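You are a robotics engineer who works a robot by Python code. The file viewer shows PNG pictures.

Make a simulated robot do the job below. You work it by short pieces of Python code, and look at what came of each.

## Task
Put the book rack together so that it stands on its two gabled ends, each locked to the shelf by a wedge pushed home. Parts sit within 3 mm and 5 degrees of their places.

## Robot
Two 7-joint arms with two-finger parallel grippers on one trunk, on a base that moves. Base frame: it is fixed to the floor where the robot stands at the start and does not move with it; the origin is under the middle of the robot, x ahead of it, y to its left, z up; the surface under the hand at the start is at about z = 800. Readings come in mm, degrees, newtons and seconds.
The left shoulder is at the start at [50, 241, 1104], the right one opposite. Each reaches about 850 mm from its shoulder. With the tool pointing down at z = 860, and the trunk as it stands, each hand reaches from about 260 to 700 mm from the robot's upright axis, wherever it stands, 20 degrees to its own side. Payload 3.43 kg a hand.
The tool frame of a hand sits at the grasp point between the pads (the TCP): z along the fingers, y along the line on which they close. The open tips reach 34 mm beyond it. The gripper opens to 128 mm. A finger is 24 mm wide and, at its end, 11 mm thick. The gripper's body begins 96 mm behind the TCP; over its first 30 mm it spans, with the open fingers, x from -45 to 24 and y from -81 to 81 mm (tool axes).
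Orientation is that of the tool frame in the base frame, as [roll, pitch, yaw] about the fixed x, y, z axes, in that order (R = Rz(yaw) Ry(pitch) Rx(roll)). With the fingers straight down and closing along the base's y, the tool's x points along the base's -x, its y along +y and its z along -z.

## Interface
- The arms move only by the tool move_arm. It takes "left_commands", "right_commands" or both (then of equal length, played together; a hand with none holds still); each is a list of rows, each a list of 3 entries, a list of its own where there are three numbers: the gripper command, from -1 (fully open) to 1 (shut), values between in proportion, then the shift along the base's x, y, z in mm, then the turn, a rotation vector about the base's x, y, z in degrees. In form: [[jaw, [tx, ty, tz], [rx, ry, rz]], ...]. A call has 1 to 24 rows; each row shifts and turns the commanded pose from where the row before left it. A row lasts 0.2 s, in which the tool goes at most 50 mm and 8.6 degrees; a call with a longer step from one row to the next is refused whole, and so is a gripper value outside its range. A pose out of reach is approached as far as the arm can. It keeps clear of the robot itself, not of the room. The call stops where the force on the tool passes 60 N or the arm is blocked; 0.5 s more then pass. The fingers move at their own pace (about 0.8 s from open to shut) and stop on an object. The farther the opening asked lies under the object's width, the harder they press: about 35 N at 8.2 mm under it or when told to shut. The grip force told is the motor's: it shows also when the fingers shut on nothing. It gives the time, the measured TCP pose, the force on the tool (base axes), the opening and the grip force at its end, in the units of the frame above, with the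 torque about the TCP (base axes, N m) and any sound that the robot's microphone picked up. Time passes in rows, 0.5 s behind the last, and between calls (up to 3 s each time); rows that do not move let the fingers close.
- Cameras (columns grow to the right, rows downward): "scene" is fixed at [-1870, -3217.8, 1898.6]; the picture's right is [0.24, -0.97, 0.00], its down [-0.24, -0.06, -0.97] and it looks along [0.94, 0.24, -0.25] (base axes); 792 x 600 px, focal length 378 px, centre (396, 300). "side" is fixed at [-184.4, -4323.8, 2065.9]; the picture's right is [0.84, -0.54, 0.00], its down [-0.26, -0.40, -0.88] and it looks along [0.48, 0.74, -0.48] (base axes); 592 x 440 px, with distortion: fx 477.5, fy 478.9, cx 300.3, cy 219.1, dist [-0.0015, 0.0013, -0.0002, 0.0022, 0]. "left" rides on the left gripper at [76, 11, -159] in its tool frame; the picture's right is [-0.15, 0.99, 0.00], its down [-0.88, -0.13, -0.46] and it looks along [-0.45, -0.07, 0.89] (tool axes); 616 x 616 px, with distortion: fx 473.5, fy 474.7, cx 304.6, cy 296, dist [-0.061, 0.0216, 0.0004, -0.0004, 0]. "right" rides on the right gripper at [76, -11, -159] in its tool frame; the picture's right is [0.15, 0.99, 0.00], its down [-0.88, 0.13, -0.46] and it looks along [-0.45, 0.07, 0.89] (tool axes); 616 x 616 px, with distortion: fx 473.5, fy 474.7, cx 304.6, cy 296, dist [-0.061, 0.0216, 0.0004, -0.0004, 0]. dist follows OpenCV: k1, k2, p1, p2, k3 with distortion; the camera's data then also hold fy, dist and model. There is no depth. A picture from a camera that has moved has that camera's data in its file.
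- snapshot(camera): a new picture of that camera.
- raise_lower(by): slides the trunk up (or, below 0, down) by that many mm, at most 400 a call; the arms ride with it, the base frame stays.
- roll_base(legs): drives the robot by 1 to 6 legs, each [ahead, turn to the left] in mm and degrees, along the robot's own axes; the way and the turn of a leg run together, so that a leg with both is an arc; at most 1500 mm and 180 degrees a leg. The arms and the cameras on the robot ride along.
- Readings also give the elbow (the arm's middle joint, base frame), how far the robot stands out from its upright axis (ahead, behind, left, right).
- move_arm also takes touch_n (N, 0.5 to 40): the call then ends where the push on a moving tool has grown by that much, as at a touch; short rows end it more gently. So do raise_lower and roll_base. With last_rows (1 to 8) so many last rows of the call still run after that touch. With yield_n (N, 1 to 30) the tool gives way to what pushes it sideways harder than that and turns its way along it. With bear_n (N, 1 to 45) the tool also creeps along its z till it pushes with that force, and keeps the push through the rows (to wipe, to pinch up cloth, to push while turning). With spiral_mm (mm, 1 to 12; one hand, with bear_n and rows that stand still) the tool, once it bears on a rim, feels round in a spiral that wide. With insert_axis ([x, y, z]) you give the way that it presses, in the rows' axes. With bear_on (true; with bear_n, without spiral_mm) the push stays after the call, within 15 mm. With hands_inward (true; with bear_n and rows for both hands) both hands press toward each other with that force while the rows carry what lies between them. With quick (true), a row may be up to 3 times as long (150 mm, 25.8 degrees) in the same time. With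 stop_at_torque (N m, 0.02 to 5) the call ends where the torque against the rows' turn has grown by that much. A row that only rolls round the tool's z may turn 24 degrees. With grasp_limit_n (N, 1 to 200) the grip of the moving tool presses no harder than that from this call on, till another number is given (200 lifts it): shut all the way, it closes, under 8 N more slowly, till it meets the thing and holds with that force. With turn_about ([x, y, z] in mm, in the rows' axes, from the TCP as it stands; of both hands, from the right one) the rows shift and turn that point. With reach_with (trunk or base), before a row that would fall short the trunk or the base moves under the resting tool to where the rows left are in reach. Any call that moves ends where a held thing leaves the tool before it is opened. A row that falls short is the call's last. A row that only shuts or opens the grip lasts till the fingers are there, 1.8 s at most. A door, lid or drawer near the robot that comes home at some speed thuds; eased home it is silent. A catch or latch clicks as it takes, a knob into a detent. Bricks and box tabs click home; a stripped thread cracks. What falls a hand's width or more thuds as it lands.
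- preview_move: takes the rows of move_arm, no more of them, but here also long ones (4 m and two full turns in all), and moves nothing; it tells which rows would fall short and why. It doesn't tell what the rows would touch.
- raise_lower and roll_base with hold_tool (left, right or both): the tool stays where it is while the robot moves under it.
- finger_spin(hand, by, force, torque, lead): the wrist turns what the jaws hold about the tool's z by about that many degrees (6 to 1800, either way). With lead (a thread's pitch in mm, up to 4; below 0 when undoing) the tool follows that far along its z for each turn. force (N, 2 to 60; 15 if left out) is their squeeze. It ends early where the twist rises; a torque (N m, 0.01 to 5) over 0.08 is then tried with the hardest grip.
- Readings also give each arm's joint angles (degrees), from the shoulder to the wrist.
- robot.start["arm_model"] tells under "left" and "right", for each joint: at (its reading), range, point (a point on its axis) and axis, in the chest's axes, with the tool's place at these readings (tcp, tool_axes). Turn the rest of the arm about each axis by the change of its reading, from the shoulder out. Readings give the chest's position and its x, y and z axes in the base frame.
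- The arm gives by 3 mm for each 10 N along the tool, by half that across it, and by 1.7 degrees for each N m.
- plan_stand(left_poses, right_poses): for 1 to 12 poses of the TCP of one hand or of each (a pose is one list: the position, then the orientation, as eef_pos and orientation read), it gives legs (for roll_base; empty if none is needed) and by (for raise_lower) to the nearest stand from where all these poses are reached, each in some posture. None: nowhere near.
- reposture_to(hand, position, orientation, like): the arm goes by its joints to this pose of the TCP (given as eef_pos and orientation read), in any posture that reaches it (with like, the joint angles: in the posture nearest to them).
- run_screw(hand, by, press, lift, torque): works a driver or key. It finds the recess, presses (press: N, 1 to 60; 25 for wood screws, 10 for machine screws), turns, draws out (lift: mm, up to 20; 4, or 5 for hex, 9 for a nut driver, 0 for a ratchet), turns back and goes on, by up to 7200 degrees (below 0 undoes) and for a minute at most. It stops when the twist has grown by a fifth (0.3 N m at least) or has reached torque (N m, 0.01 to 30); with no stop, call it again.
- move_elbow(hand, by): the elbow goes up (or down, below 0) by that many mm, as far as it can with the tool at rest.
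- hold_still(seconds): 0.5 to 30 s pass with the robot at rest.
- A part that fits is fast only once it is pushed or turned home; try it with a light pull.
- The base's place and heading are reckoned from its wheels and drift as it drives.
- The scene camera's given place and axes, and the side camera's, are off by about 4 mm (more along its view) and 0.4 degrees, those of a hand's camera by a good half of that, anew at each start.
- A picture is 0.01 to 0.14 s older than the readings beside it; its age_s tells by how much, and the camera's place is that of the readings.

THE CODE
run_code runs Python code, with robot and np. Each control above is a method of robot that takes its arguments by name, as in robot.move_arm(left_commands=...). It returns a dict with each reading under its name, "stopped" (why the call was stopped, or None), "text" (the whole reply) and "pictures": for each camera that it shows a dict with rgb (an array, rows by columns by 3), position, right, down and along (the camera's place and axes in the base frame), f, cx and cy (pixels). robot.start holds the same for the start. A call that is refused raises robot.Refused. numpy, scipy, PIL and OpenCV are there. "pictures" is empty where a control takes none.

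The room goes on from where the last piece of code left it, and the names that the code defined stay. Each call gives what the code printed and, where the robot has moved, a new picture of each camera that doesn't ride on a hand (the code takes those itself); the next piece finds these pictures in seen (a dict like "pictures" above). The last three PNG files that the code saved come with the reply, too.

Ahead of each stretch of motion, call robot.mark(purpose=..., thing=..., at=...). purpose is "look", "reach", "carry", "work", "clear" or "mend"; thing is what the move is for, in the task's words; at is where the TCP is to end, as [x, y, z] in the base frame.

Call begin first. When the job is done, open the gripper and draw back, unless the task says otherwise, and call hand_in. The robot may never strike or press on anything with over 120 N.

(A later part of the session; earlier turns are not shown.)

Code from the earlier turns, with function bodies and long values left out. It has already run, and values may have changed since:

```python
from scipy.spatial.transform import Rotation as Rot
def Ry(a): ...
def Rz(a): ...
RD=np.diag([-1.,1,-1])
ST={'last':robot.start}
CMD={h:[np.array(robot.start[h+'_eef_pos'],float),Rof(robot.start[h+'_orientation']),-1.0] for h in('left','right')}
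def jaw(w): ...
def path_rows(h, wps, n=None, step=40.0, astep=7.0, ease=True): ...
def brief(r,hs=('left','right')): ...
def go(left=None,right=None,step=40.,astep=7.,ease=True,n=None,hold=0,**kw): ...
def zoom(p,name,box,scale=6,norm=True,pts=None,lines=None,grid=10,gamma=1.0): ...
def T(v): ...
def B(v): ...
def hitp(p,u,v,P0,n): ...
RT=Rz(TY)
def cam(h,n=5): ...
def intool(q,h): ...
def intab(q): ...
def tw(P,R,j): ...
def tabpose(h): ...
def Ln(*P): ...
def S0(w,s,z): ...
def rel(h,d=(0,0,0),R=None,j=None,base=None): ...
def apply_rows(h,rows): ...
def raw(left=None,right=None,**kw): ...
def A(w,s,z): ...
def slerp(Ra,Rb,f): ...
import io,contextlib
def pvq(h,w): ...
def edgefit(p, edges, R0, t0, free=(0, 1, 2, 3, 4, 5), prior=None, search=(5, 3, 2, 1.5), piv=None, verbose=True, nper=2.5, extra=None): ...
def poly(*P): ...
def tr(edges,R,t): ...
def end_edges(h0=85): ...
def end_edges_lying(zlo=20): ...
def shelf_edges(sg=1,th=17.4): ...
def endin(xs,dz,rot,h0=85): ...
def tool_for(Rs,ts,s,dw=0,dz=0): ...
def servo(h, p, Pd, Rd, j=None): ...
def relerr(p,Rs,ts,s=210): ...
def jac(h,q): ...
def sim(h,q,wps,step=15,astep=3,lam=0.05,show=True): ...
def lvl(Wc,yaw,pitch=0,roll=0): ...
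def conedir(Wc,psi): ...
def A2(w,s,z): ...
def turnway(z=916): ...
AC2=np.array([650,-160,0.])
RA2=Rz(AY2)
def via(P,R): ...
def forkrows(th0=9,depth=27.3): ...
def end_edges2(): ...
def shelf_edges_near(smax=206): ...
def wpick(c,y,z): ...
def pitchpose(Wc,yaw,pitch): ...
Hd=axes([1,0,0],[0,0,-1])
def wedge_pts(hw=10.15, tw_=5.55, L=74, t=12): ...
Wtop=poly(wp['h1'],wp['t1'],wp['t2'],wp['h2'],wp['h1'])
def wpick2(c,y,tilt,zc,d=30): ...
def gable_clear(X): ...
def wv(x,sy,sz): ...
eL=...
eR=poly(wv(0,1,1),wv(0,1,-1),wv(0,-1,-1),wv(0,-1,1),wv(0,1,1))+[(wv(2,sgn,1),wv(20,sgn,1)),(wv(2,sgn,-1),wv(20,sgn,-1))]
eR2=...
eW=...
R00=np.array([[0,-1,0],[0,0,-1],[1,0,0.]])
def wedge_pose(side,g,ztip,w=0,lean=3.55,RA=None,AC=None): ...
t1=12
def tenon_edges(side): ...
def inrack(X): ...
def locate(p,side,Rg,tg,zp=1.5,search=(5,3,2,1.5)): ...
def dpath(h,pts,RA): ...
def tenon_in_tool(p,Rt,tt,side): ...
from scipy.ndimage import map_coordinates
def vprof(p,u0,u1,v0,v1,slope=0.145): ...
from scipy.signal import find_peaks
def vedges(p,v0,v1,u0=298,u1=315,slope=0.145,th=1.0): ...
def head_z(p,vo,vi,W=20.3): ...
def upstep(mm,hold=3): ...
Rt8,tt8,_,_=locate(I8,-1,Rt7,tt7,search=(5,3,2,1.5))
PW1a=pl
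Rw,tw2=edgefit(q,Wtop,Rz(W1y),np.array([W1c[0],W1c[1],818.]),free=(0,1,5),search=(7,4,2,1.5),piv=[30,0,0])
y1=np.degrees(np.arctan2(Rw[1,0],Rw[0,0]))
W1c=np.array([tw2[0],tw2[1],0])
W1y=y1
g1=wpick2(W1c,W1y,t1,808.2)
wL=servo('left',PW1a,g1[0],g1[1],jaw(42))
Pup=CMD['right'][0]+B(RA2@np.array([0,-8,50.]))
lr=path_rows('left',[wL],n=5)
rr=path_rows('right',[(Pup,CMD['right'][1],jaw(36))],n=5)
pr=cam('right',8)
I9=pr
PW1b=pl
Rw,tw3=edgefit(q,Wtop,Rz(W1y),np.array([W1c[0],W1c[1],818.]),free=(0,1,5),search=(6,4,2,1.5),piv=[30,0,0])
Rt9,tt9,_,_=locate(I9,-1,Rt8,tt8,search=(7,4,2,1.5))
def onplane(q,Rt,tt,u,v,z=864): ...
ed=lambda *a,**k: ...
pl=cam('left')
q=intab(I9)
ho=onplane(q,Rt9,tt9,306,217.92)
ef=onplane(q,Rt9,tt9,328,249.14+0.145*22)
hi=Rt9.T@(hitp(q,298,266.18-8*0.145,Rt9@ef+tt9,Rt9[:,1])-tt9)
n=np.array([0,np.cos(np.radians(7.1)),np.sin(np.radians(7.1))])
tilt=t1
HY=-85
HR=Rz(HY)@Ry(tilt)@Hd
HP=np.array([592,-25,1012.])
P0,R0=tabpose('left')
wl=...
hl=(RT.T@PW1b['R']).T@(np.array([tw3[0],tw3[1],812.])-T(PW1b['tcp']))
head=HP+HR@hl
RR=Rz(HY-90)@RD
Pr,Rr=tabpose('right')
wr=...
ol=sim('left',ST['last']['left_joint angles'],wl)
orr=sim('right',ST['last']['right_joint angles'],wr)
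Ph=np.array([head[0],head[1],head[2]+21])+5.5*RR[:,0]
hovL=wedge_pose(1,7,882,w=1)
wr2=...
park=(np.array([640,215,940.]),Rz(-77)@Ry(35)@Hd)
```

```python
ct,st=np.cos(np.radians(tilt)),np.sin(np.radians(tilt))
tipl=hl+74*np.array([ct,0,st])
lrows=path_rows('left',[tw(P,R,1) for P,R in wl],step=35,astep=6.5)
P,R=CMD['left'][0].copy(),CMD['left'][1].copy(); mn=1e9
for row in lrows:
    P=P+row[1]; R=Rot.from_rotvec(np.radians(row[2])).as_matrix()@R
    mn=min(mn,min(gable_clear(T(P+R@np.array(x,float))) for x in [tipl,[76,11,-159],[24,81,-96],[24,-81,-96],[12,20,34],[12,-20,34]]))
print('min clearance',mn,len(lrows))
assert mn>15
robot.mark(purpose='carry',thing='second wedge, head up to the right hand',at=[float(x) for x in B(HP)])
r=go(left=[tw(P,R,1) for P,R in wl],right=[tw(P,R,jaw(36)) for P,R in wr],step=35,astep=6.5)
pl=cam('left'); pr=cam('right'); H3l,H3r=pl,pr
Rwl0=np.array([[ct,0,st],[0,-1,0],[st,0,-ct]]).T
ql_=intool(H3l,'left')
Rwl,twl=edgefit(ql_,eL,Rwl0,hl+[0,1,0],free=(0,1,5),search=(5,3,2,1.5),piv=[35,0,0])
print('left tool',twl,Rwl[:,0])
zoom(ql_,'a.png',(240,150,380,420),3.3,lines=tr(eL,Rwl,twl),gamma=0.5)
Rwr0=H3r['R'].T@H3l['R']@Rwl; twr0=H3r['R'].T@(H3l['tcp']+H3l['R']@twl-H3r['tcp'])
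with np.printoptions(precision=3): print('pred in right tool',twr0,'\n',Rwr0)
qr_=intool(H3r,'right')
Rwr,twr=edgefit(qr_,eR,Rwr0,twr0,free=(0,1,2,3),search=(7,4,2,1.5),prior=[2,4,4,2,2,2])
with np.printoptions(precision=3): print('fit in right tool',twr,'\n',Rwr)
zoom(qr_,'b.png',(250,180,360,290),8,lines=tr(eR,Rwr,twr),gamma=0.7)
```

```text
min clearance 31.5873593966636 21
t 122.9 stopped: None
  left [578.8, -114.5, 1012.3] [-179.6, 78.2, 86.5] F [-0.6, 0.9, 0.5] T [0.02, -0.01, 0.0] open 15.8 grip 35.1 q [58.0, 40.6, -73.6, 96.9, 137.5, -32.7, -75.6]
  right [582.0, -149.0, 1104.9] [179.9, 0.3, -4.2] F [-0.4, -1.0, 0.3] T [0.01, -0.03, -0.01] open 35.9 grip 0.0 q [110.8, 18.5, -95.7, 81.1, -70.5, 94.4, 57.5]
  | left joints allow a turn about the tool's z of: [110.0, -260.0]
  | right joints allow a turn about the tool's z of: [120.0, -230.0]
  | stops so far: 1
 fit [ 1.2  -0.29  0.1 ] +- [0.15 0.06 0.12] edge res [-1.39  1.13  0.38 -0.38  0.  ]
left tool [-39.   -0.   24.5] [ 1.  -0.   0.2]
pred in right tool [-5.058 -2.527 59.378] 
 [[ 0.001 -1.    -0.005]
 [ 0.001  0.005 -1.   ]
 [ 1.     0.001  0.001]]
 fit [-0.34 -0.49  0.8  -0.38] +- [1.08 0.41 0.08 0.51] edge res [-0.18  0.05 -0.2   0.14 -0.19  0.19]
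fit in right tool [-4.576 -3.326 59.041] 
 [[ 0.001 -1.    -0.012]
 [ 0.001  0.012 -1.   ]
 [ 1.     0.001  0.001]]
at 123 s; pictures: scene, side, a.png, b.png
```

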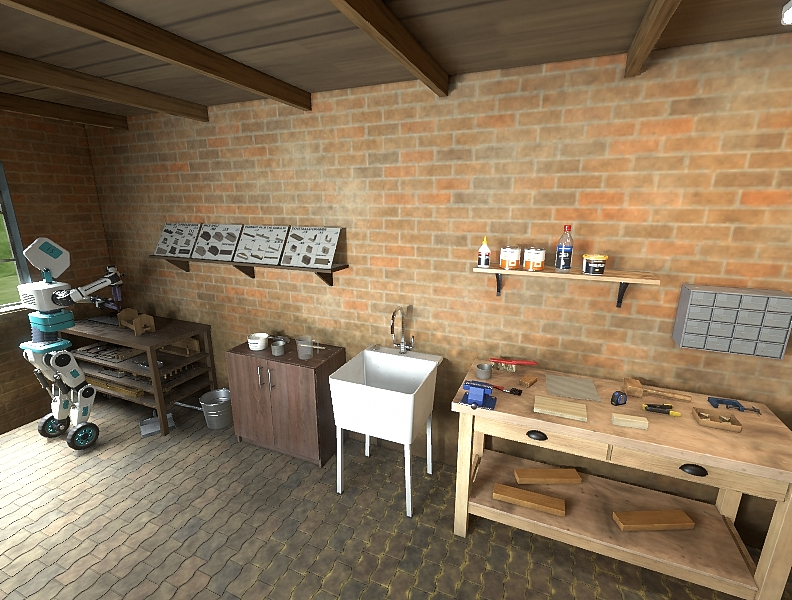

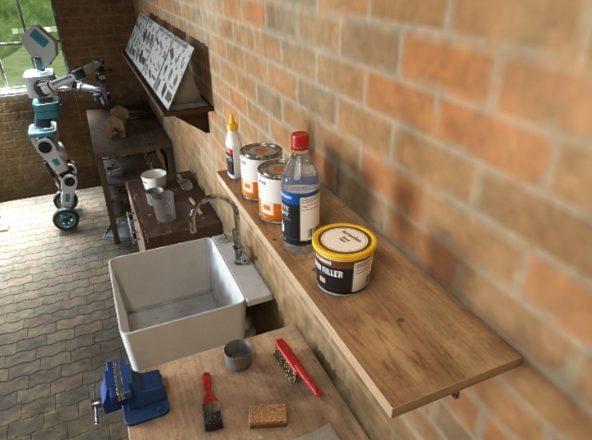

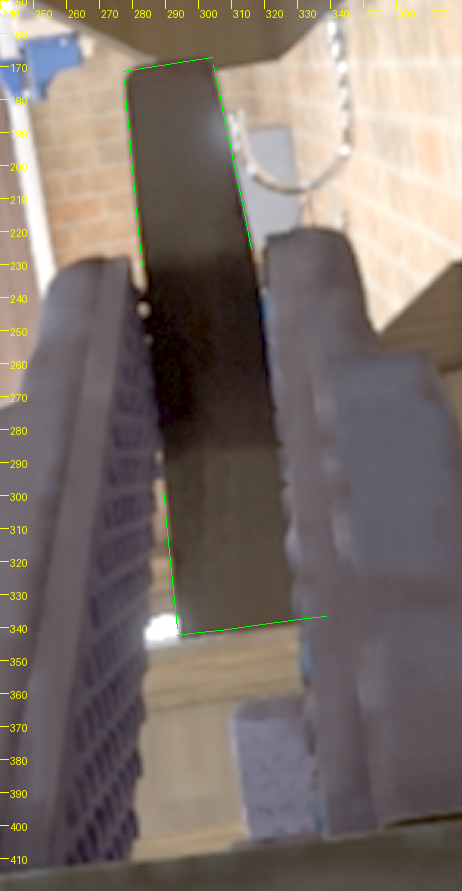

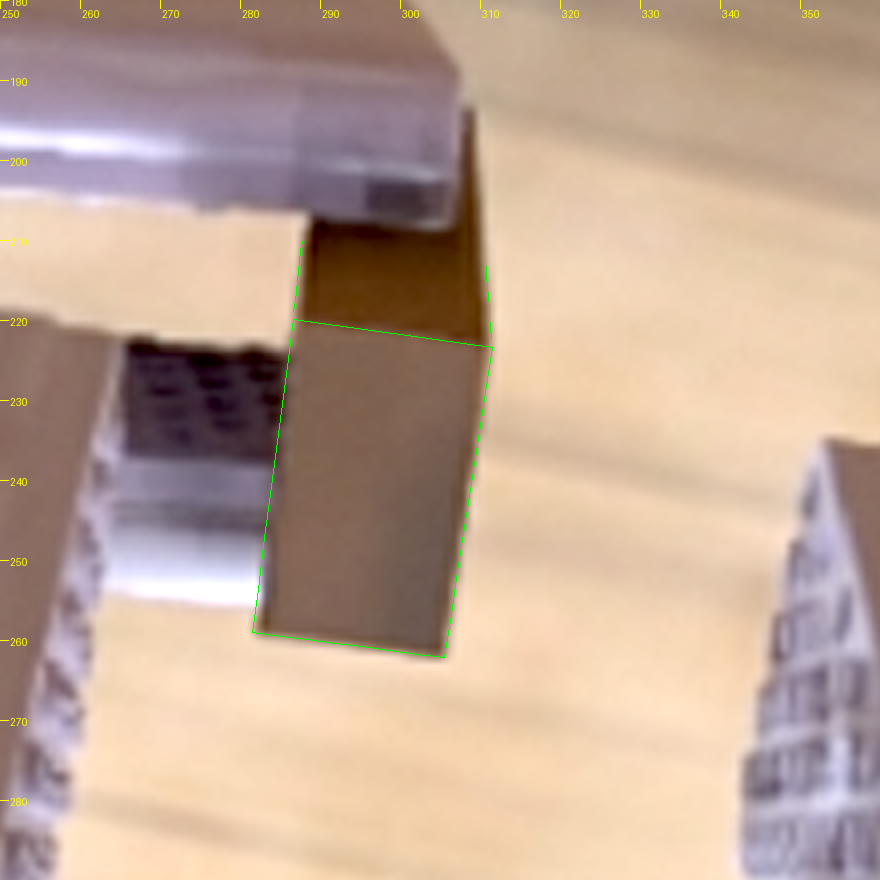

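```python
tgt=np.array([-6.5,-0.8,21.5])
d=H3r['R']@(twr-tgt)
robot.mark(purpose='reach',thing="second wedge's head in the left hand",at=[float(x) for x in CMD['right'][0]+d])
r=go(right=[(CMD['right'][0]+d,CMD['right'][1],CMD['right'][2])],n=4)
pr=cam('right'); qr_=intool(pr,'right')
Rwr2,twr2=edgefit(qr_,eR2,Rwr,tgt+[1,0.5,0.5],free=(0,1,2,3),search=(6,4,2,1.5),prior=[1.5,4,4,2,2,2])
print(twr2)
zoom(qr_,'b.png',(240,180,380,330),6,lines=tr(eR2,Rwr2,twr2),gamma=0.7)
if -7.2<twr2[0]<-4.7 and abs(twr2[1]+0.2)<1.2:
    r=raw(right=[[1,[0,0,0],[0,0,0]]]); brief(r,('left',))
pl=cam('left'); zoom(pl,'a.png',(240,250,380,420),5,gamma=0.5)
```

```text
t 124.1 stopped: None
  right [584.2, -146.8, 1067.4] [179.9, 0.3, -4.2] F [0.6, 0.3, -0.7] T [-0.01, 0.0, 0.0] open 35.9 grip 0.0 q [107.6, 18.6, -97.4, 82.9, -73.1, 90.8, 58.4]
  | right joints allow a turn about the tool's z of: [140.0, -230.0]
  | stops so far: 1
 fit [-0.42  1.15  0.68 -0.89] +- [0.8  0.37 0.07 0.44] edge res [ 0.19 -0.02  0.2  -0.14  0.14 -0.25]
[-6.7 -1.  21.6]
t 125.1 stopped: None
  right [584.1, -146.4, 1067.3] [-180.0, 0.3, -4.1] F [-0.3, 1.4, -0.1] T [0.03, -0.01, 0.05] open 10.7 grip 35.4 q [107.6, 18.6, -97.4, 82.9, -73.1, 90.7, 58.4]
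  | right joints allow a turn about the tool's z of: [140.0, -230.0]
  | stops so far: 1
t 125.1 stopped: None
  left [578.9, -114.5, 1012.1] [-179.9, 78.0, 86.2] F [-0.2, -1.9, -0.2] T [0.0, -0.04, -0.01] open 15.8 grip 34.9 q [58.0, 40.5, -73.6, 96.8, 137.4, -32.8, -75.7]
  | right joints allow a turn about the tool's z of: [140.0, -230.0]
  | stops so far: 1
at 125 s; pictures: scene, side, b.png, a.png
```

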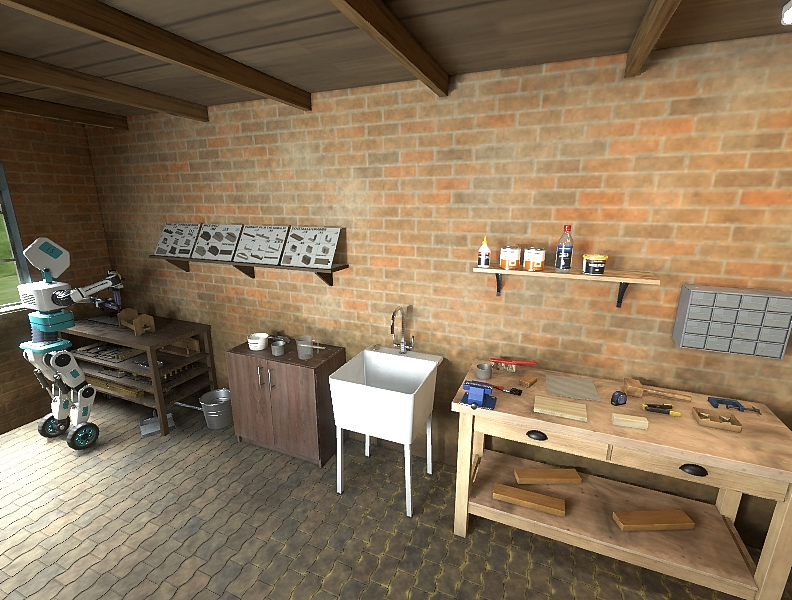

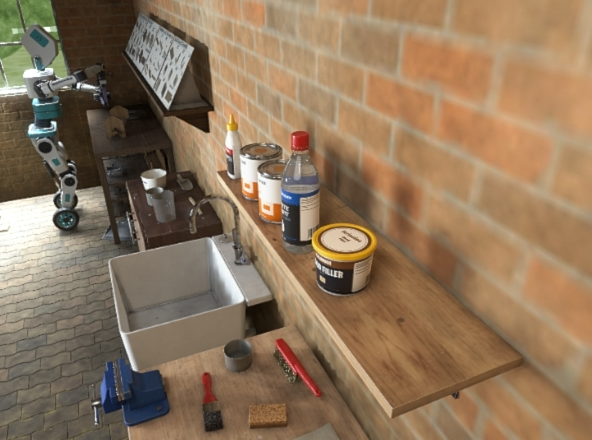

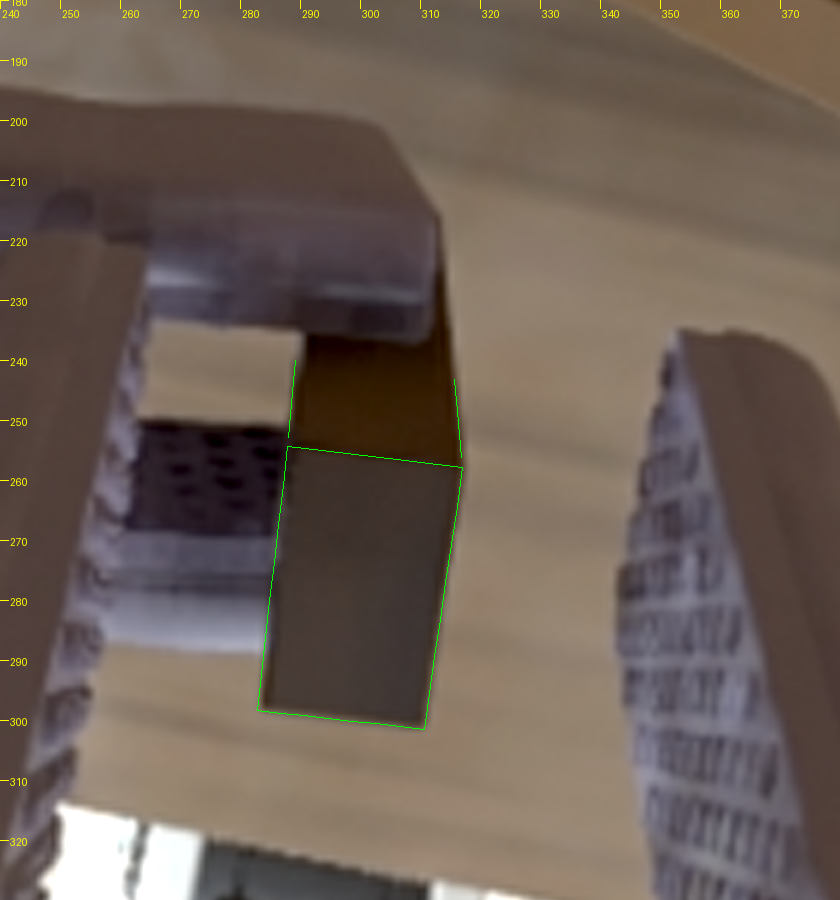

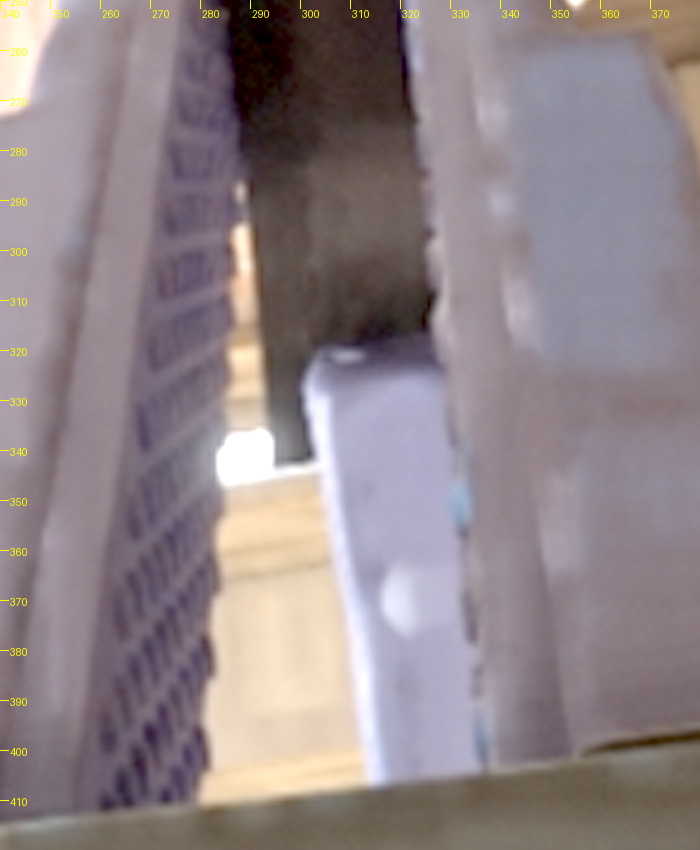

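```python
WR=(R00.copy(),np.array([-6.6,-0.25,21.8]))
hovL=wedge_pose(1,7,880,w=0.5)
Pr,Rr=tabpose('right')
wr2=[(wedge_pose(1,6,970,w=-70)[0],slerp(Rr,hovL[1],0.55)),(wedge_pose(1,20,935,w=-33)[0],slerp(Rr,hovL[1],0.92)),hovL]
j=jaw(60)
Pb=CMD['left'][0]-55*CMD['left'][1][:,2]
lrows=path_rows('left',[(Pb,CMD['left'][1],j),tw(park[0],park[1],j)],step=30,astep=6)
rrows=path_rows('right',[tw(P,R,1) for P,R in wr2],step=28,astep=6.5)
z=lambda j:[j,[0,0,0],[0,0,0]]
L_=[z(j)]+lrows; R_=[z(1)]*6+rrows; L_+= [z(j)]*(len(R_)-len(L_)); print(len(lrows),len(rrows),len(R_))
def roll(h,rows):
    P,R=CMD[h][0].copy(),CMD[h][1].copy(); out=[]
    for row in rows:
        P=P+row[1]; R=Rot.from_rotvec(np.radians(row[2])).as_matrix()@R; out.append((P,R))
    return out
kp=[[0,0,34],[0,40,34],[0,-40,34],[0,45,-40],[0,-45,-40],[24,81,-96],[24,-81,-96],[-45,81,-96],[-45,-81,-96],[100,0,-159],[0,0,-236]]
kr=[[0,0,34],[-6,0,96],[0,0,-40]]+kp[5:]
dm=[];gm=[]
for (Pl_,Rl_),(Pr_,Rr_) in list(zip(roll('left',L_),roll('right',R_)))[6:]:
    A=np.array(kp)@Rl_.T+Pl_; Bp=np.array(kr)@Rr_.T+Pr_
    dm.append(np.linalg.norm(A[:,None]-Bp[None],axis=2).min()); gm.append(min(gable_clear(T(Pr_+Rr_@np.array(x,float))) for x in [[-12,6,96],[-12,-6,96],[-1,6,96],[-1,-6,96],[-12,17,34],[-12,-17,34]]))
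print(np.round(dm),np.round(gm))
```

```text
10 14 20
[135. 147. 161. 176. 177. 163. 152. 150. 149. 149. 151. 160. 165. 168.] [56. 45. 38. 32. 31. 30. 32. 20. 14. 16. 20. 15. 10.  7.]
at 125 s; pictures: none, as the robot has not moved
```

```python
robot.mark(purpose='carry',thing='second wedge to the hole in the left-hand tenon',at=[float(x) for x in B(hovL[0])])
r=raw(left=L_,right=R_)
pl=cam('left'); pr=cam('right'); J1=pr; J1l=pl
Rw1,tw1_=edgefit(intool(J1,'right'),eW,WR[0],WR[1],free=(1,2,5),search=(4,2,1.5),prior=[0.5,3,0.5,0.3,0.3,2])
with np.printoptions(precision=3): print(tw1_,Rw1[:,0])
WR=(Rw1.copy(),tw1_.copy())
RtL,ttL,_,_=locate(J1,1,RA2,AC2+RA2@[0.5,0,-1.5],search=(7,4,2,1.5))
EL=tenon_edges(1); hlL=poly([-6.9,168,864],[-6.9,185.7,864],[6.9,185.7,864],[6.9,168,864])+poly([-25,168,864],[25,168,864])
zoom(intab(J1),'a.png',(250,130,370,250),8,lines=tr(EL[:3]+hlL,RtL,ttL),gamma=0.9)
zoom(J1l,'b.png',(180,90,420,330),4,gamma=0.7)
```

```text
t 130.5 stopped: None
  left [663.8, 114.8, 940.5] [179.7, 54.8, 93.9] F [0.0, 0.1, -0.7] T [-0.01, -0.01, 0.01] open 60.1 grip 0.0 q [62.1, 59.9, -73.9, 85.0, 130.3, -54.2, -75.1]
  right [685.6, -79.5, 976.3] [180.0, 3.7, 68.6] F [0.1, 0.8, -0.4] T [0.0, 0.02, 0.01] open 10.6 grip 35.1 q [93.3, -12.3, -98.8, 31.2, -82.4, 90.9, -34.6]
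  | left joints allow a turn about the tool's z of: [100.0, -260.0]
  | right joints allow a turn about the tool's z of: [210.0, -130.0]
  | stops so far: 1
 fit [0.05 0.11 0.49] +- [0.1  0.11 0.12] edge res [ 0.58 -0.24 -0.    0.55 -0.55]
[-6.651 -0.355 21.8  ] [-0.009  0.     1.   ]
 fit [ 0.8  -1.4   0.45 -0.34] +- [0.1  0.25 0.82 0.37] edge res [0.03 0.07 0.06]
 tip centre [ -1.88 180.59 882.7 ] s range 175.05 186.13 axis [ -0.12  -4.2  -57.15] yaw -0.03235288796966855
at 130 s; pictures: scene, side, a.png, b.png
```

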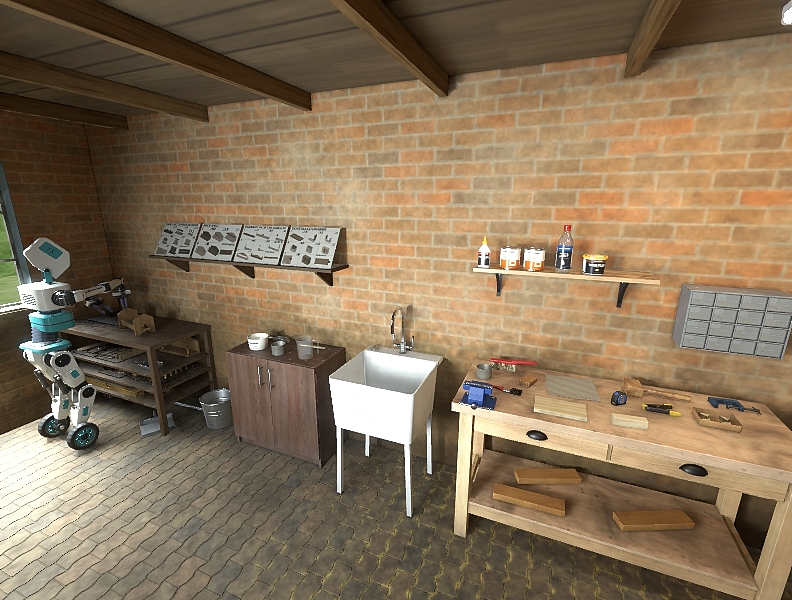

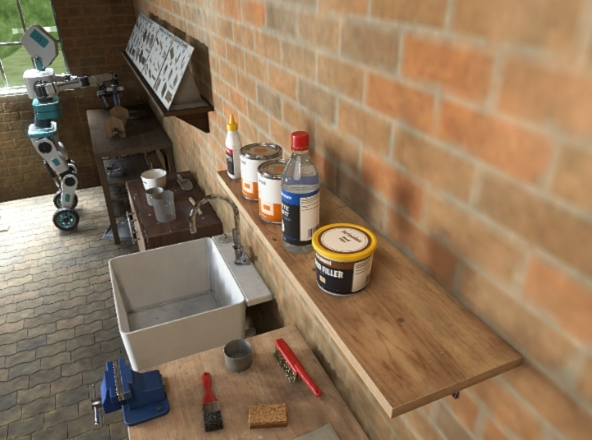

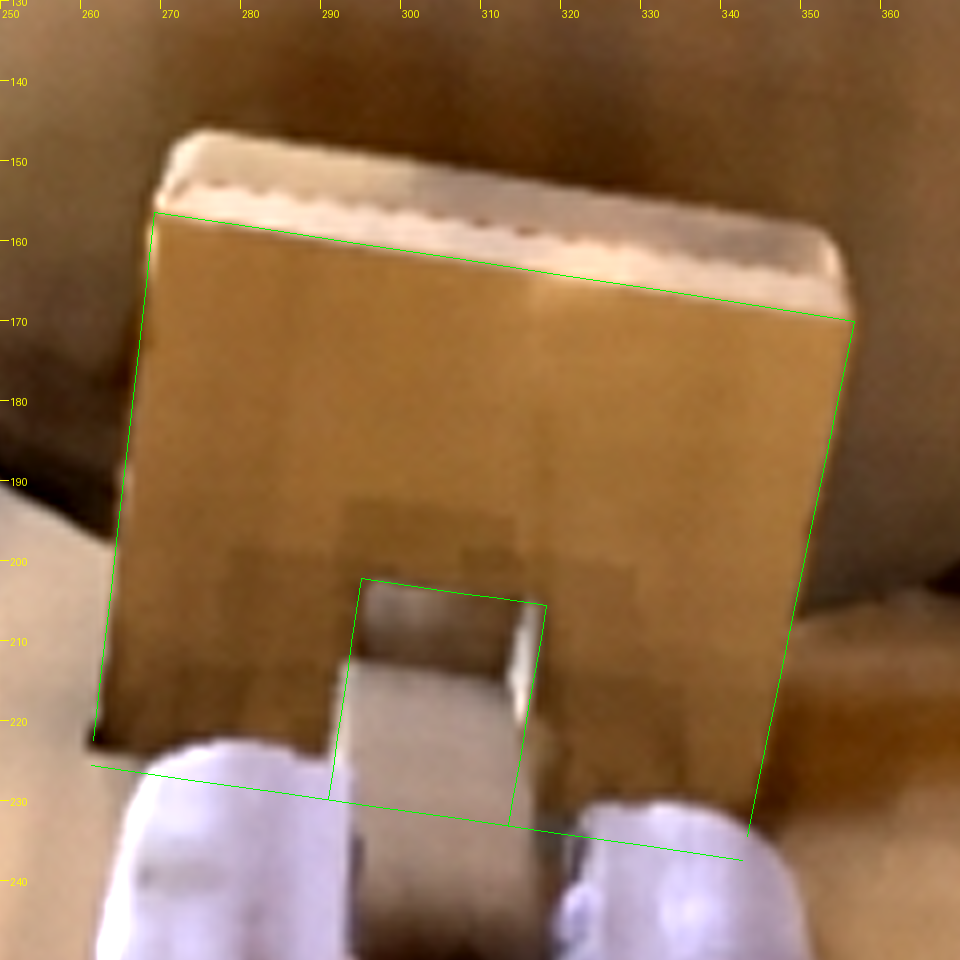

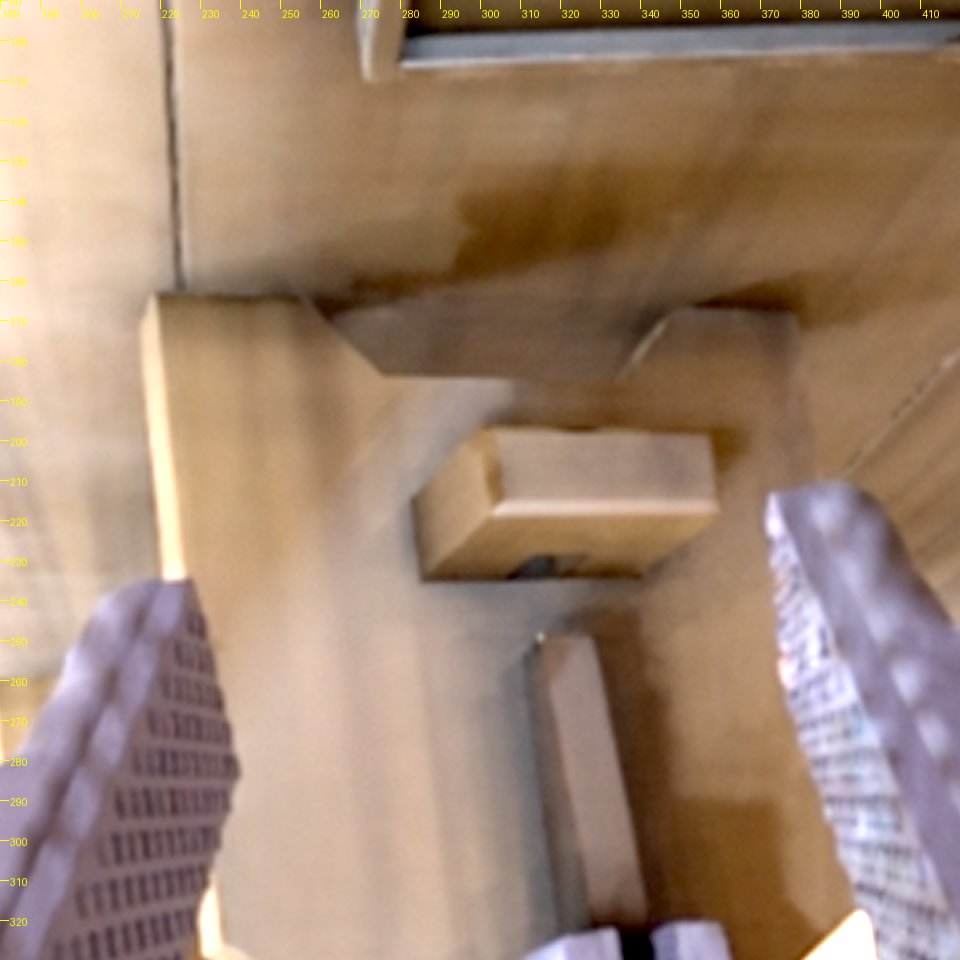

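```python
Pd,Rd=wedge_pose(1,3.7,868,w=-0.2,RA=RtL,AC=ttL)
r=go(right=[servo('right',J1,Pd,Rd)],n=3)
pr=cam('right',8); J2=pr; J2l=cam('left')
def locate2(p,side,Rg,tg,search=(4,3,2,1.5)):
    q=intab(p); E=tenon_edges(side)
    Rt,tt=edgefit(q,E[:3],Rg,tg,free=(0,1,2,5),search=search,piv=[0,side*186,864],prior=[4,4,1.5,2,2,1])
    Rw,tw_=WR; Pw=T(p['tcp']); R=RT.T@p['R']
    c=np.array([Rt.T@(Pw+R@(tw_+Rw@wv(74,sy,sz))-tt) for sy in(1,-1) for sz in(1,-1)])
    with np.printoptions(precision=2): print(' tip centre',c.mean(0),'s range',c[:,1].min().round(2),c[:,1].max().round(2),'axis',(Rt.T@R@Rw[:,0]*57.3),'yaw',round((Rt.T@R@Rw[:,1])[0]*57.3,2))
    return Rt,tt
RtL2,ttL2=locate2(J2,1,RtL,ttL)
zoom(intab(J2),'a.png',(250,130,370,250),8,lines=tr(EL[:3]+hlL+tr(eW,np.eye(3),np.zeros(3))[:0],RtL2,ttL2),gamma=0.9)
zoom(J2,'b.png',(280,188,330,228),20,gamma=1.0,grid=5)
zoom(J2l,'c.png',(275,190,365,280),10,gamma=0.9)
```

```text
t 131.3 stopped: None
  right [685.5, -83.4, 963.9] [-179.8, 3.3, 68.6] F [-0.6, -0.4, -0.4] T [0.0, -0.01, -0.01] open 10.6 grip 34.7 q [92.0, -11.3, -99.0, 32.2, -82.7, 89.5, -34.5]
  | right joints allow a turn about the tool's z of: [200.0, -130.0]
  | stops so far: 1
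 fit [ 0.21 -0.21  0.65  0.1 ] +- [0.09 0.23 0.77 0.36] edge res [ 0.03 -0.02 -0.04]
 tip centre [ -1.24 178.35 868.85] s range 172.8 183.91 axis [ -0.21  -3.76 -57.18] yaw -0.13
at 131 s; pictures: scene, side, a.png, b.png, c.png
```

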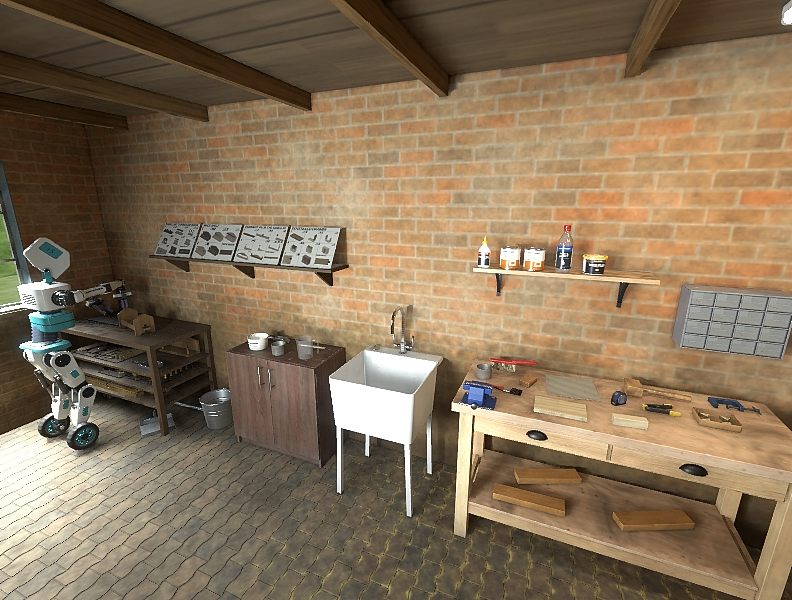

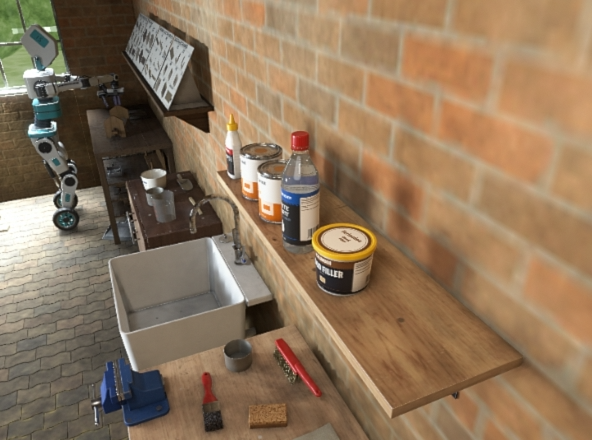

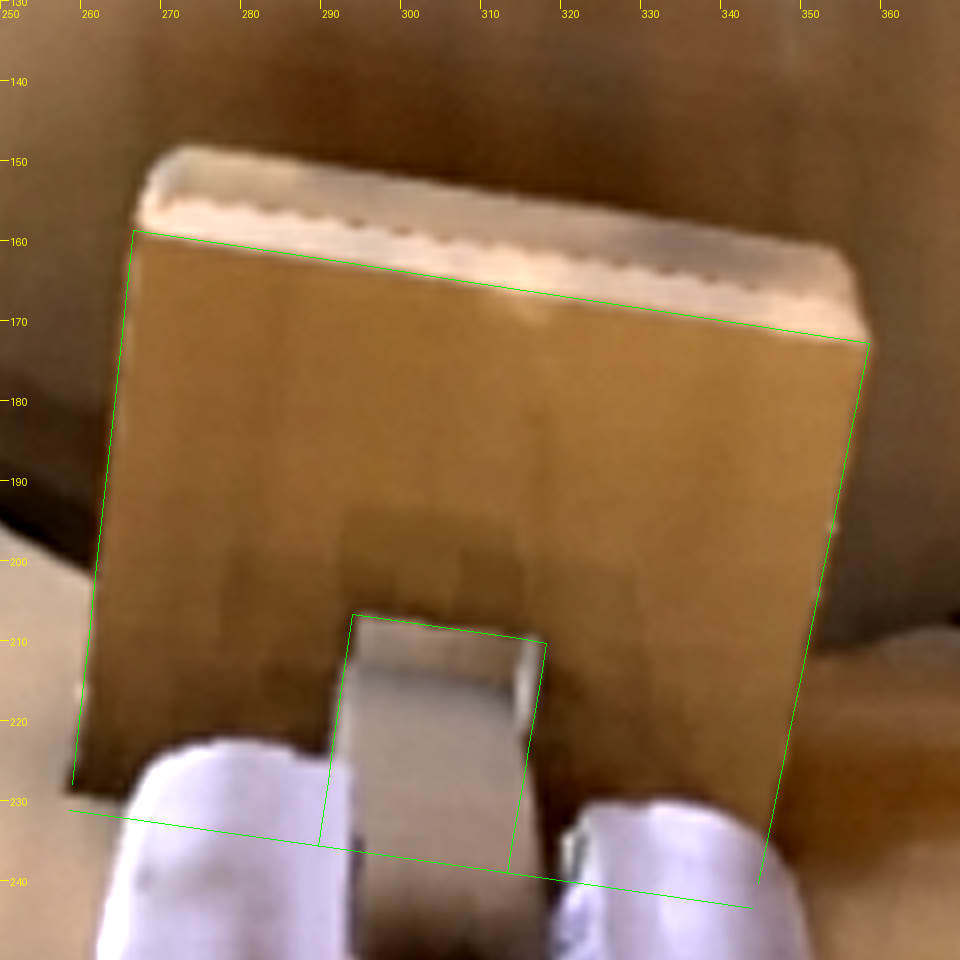

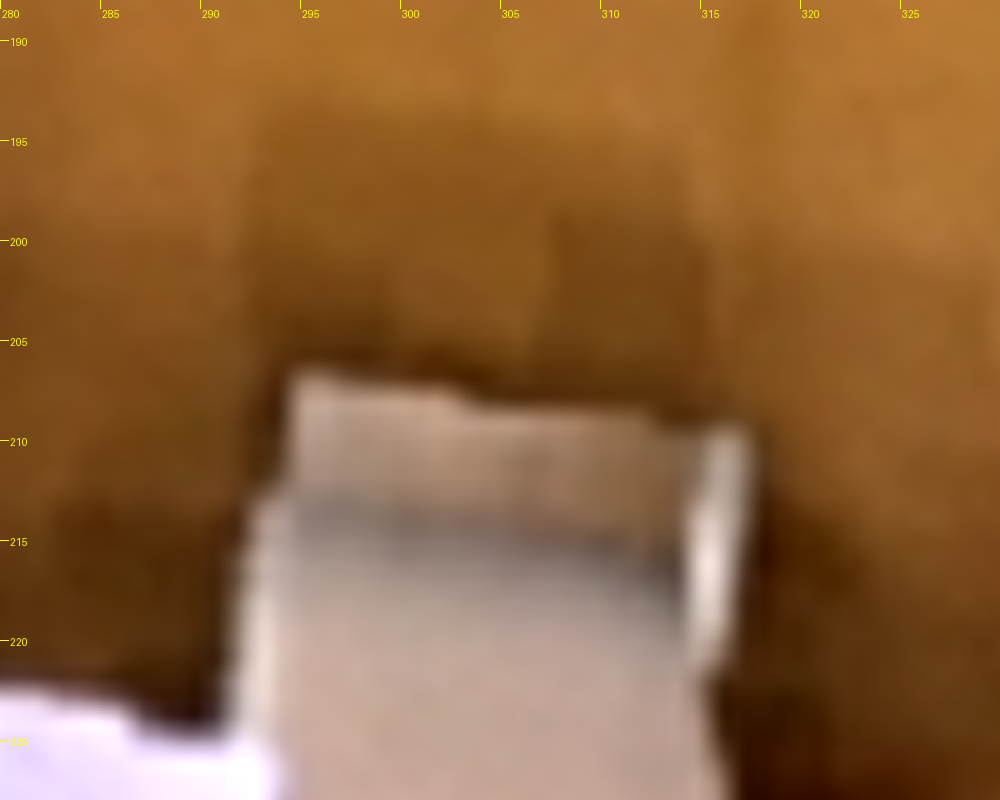

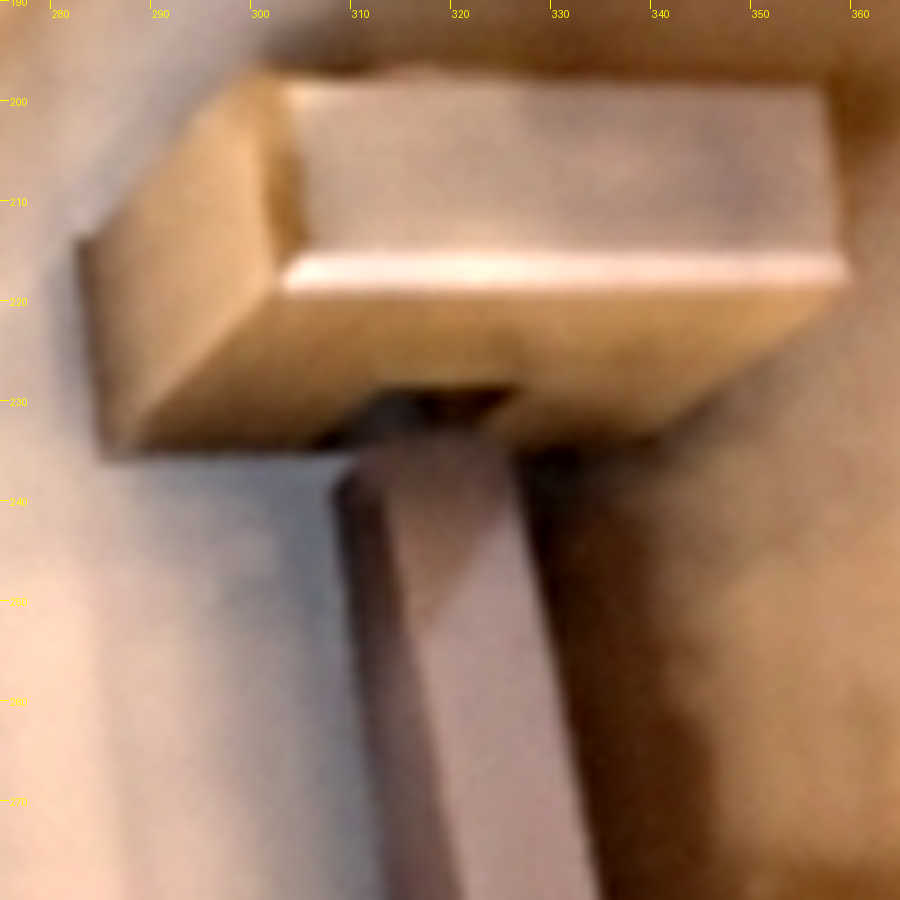

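```python
robot.mark(purpose='work',thing='second wedge into the left-hand tenon, pushed home',at=[float(x) for x in CMD['right'][0]+[0,0,-58]])
pts=[(1.05,-0.7,-1.5),(1.05,-1.0,-6)]+[(1.05,-1.0-3.2*(k*5.4)/54,-6-k*5.4) for k in range(1,11)]
rows=[];prev=np.zeros(3)
for p_ in pts:
    d=B(RtL2@(np.array(p_)-prev)); prev=np.array(p_); rows.append([1,[float(x) for x in d],[0,0,0]])
r=raw(right=rows,touch_n=6)
print('F rack',RA2.T@T(np.array(r['right_force'])))
J3=cam('right',8); J3l=cam('left',8)
RtL3,ttL3=locate2(J3,1,RtL2,ttL2,search=(7,4,2,1.5)); print(tenon_in_tool(J3,RtL3,ttL3,1))
zoom(J3,'a.png',(230,145,390,315),6,gamma=0.7)
zoom(J3l,'c.png',(275,165,375,285),8,gamma=0.9)
```

```text
t 134.2 stopped: stopped in row 11 (right hand): the force on the tool changed by as much as was asked; the commanded pose now lies on the row's line, as far along as the tool got
  right [685.0, -86.3, 917.7] [-179.7, 3.0, 68.6] F [0.4, 0.7, 0.2] T [0.05, 0.01, -0.01] open 10.6 grip 34.9 q [87.5, -11.1, -100.4, 31.5, -84.2, 85.4, -35.1]
  | right joints allow a turn about the tool's z of: [200.0, -130.0]
  | stops so far: 1
  | stopped in row 11 (right hand): the force on the tool changed by as much as was asked; the commanded pose now lies on the row's line, as far along as the tool got
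F rack [0.1 0.8 0.2]
 fit [0.55 0.49 0.5  0.18] +- [0.08 0.19 0.57 0.31] edge res [-0.    0.05  0.03]
 tip centre [ -0.31 174.87 822.75] s range 169.29 180.44 axis [ -0.35  -3.46 -57.19] yaw -0.33
[ 1.7 -0.4 54. ]
at 134 s; pictures: scene, side, a.png, c.png
```

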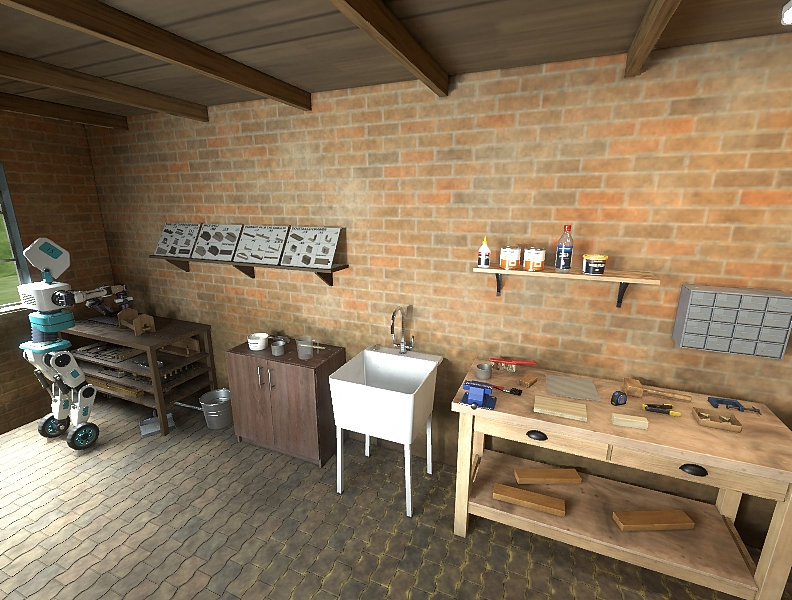

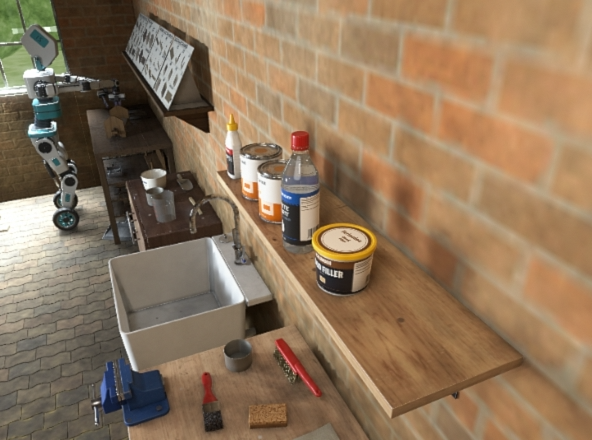

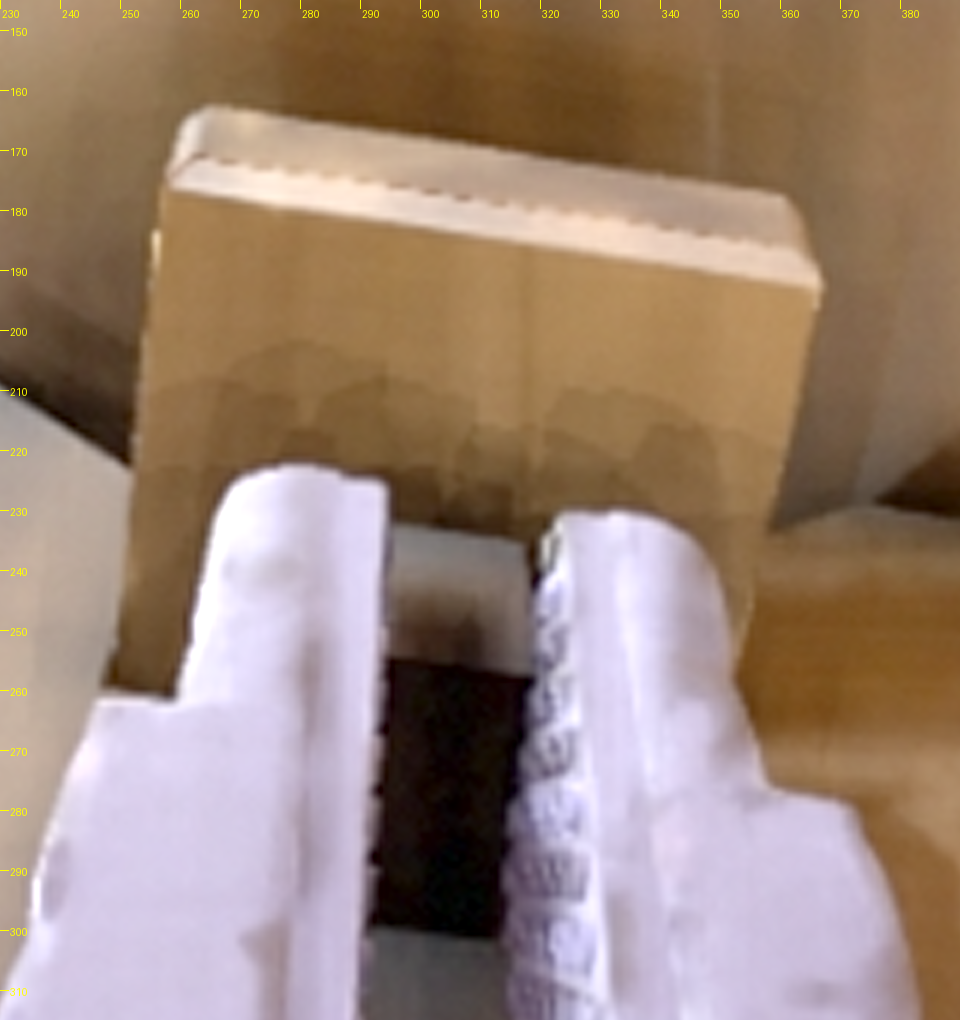

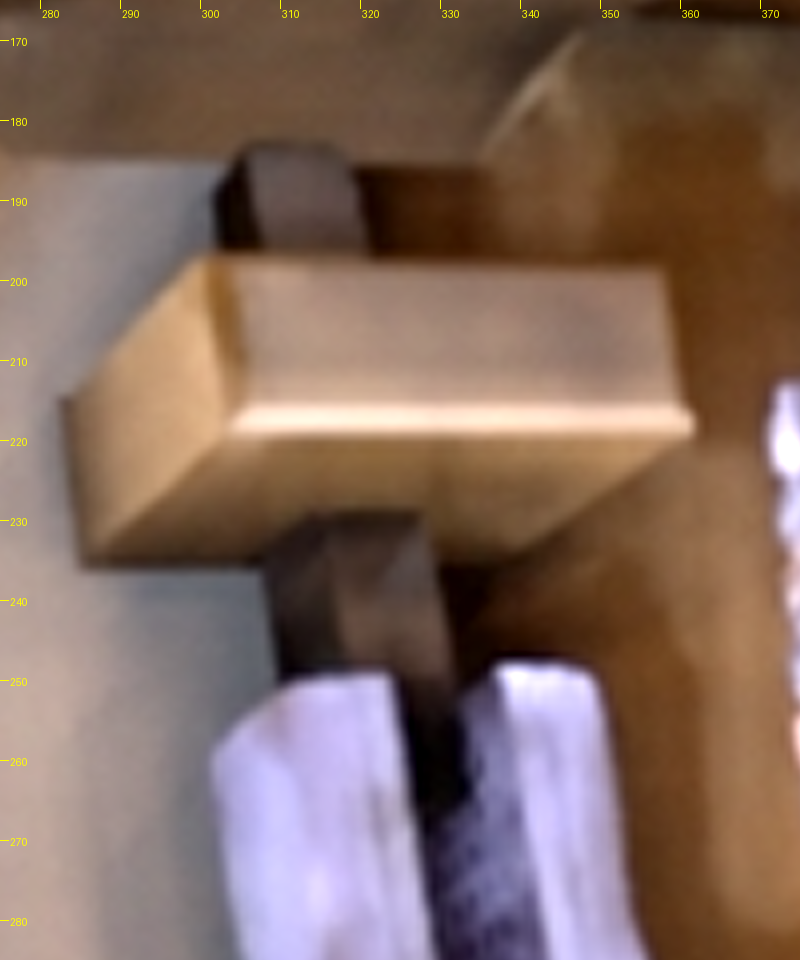

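```python
def vedges2(p,v0,v1,u0,u1,slope,th=2.0):
    img=np.asarray(p['rgb']).astype(float); vs=np.arange(v0,v1,0.25); o=0; uc=(u0+u1)/2
    for u in np.arange(u0,u1+1): o=o+np.stack([map_coordinates(img[:,:,c],[vs+slope*(u-uc),np.full_like(vs,u)],order=3) for c in range(3)],1)
    o/=(u1-u0+1); g=np.linalg.norm(o[4:]-o[:-4],axis=1); v=vs[2:-2]; pk,_=find_peaks(g,height=th,distance=6); res=[]
    for i in pk:
        d=0.5*(g[i-1]-g[i+1])/(g[i-1]-2*g[i]+g[i+1]); res.append((float(round(v[i]+0.25*d,2)),float(round(g[i],1))))
    return res
LOG=[]
def state(tag):
    global RtL3,ttL3
    a=cam('right',8); b=cam('left',8); r=ST['last']
    with contextlib.redirect_stdout(io.StringIO()): RtL3,ttL3=locate2(a,1,RtL3,ttL3,search=(7,4,2,1.5))
    print(tag,'F',r['right_force'],r.get('right_mean force'),'z',r['right_eef_pos'],'tenon in tool',tenon_in_tool(a,RtL3,ttL3,1))
    print('   left cam tip/tenon',vedges2(b,162,203,307,314,0.0))
    print('   right cam',[(float(x),float(y)) for x,y in vedges(a,228,266,th=2.5)],[(float(x),float(y)) for x,y in vedges(a,292,312,296,310,th=3)])
    LOG.append((tag,a,b)); return a,b
a,b=state('touch')
r=robot.move_arm(right_commands=[[1,[0,0,0],[0,0,0]]]*6,bear_n=20); ST['last']=r; print(r['t'],r['stopped'],[l for l in r['text'].split('\n') if 'sound' in l or 'hear' in l])
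a,b=state('20N')
zoom(a,'a.png',(230,145,390,315),6,gamma=0.7)
zoom(b,'c.png',(275,155,375,275),8,gamma=0.9)
```

```text
touch F [0.4, 0.7, 0.2] None z [685.0, -86.3, 917.7] tenon in tool [ 1.7 -0.4 53.9]
   left cam tip/tenon [(182.39, 6.3), (184.15, 4.7), (192.3, 3.9), (194.28, 2.5), (197.93, 13.9)]
   right cam [(233.74, 22.1), (243.68, 5.4), (248.3, 3.3), (255.71, 7.8)] [(301.31, 11.9)]
135.8 None []
20N F [-0.3, 3.2, 16.0] [-0.23, 1.61, 11.15] z [684.9, -87.1, 909.9] tenon in tool [ 1.8 -0.3 46.3]
   left cam tip/tenon [(172.58, 4.0), (174.5, 8.1), (181.43, 2.5), (189.94, 2.1), (195.55, 21.6)]
   right cam [(230.45, 2.7), (239.16, 9.6), (248.49, 2.7), (255.68, 6.8)] [(301.34, 11.4)]
at 136 s; pictures: scene, side, a.png, c.png
```

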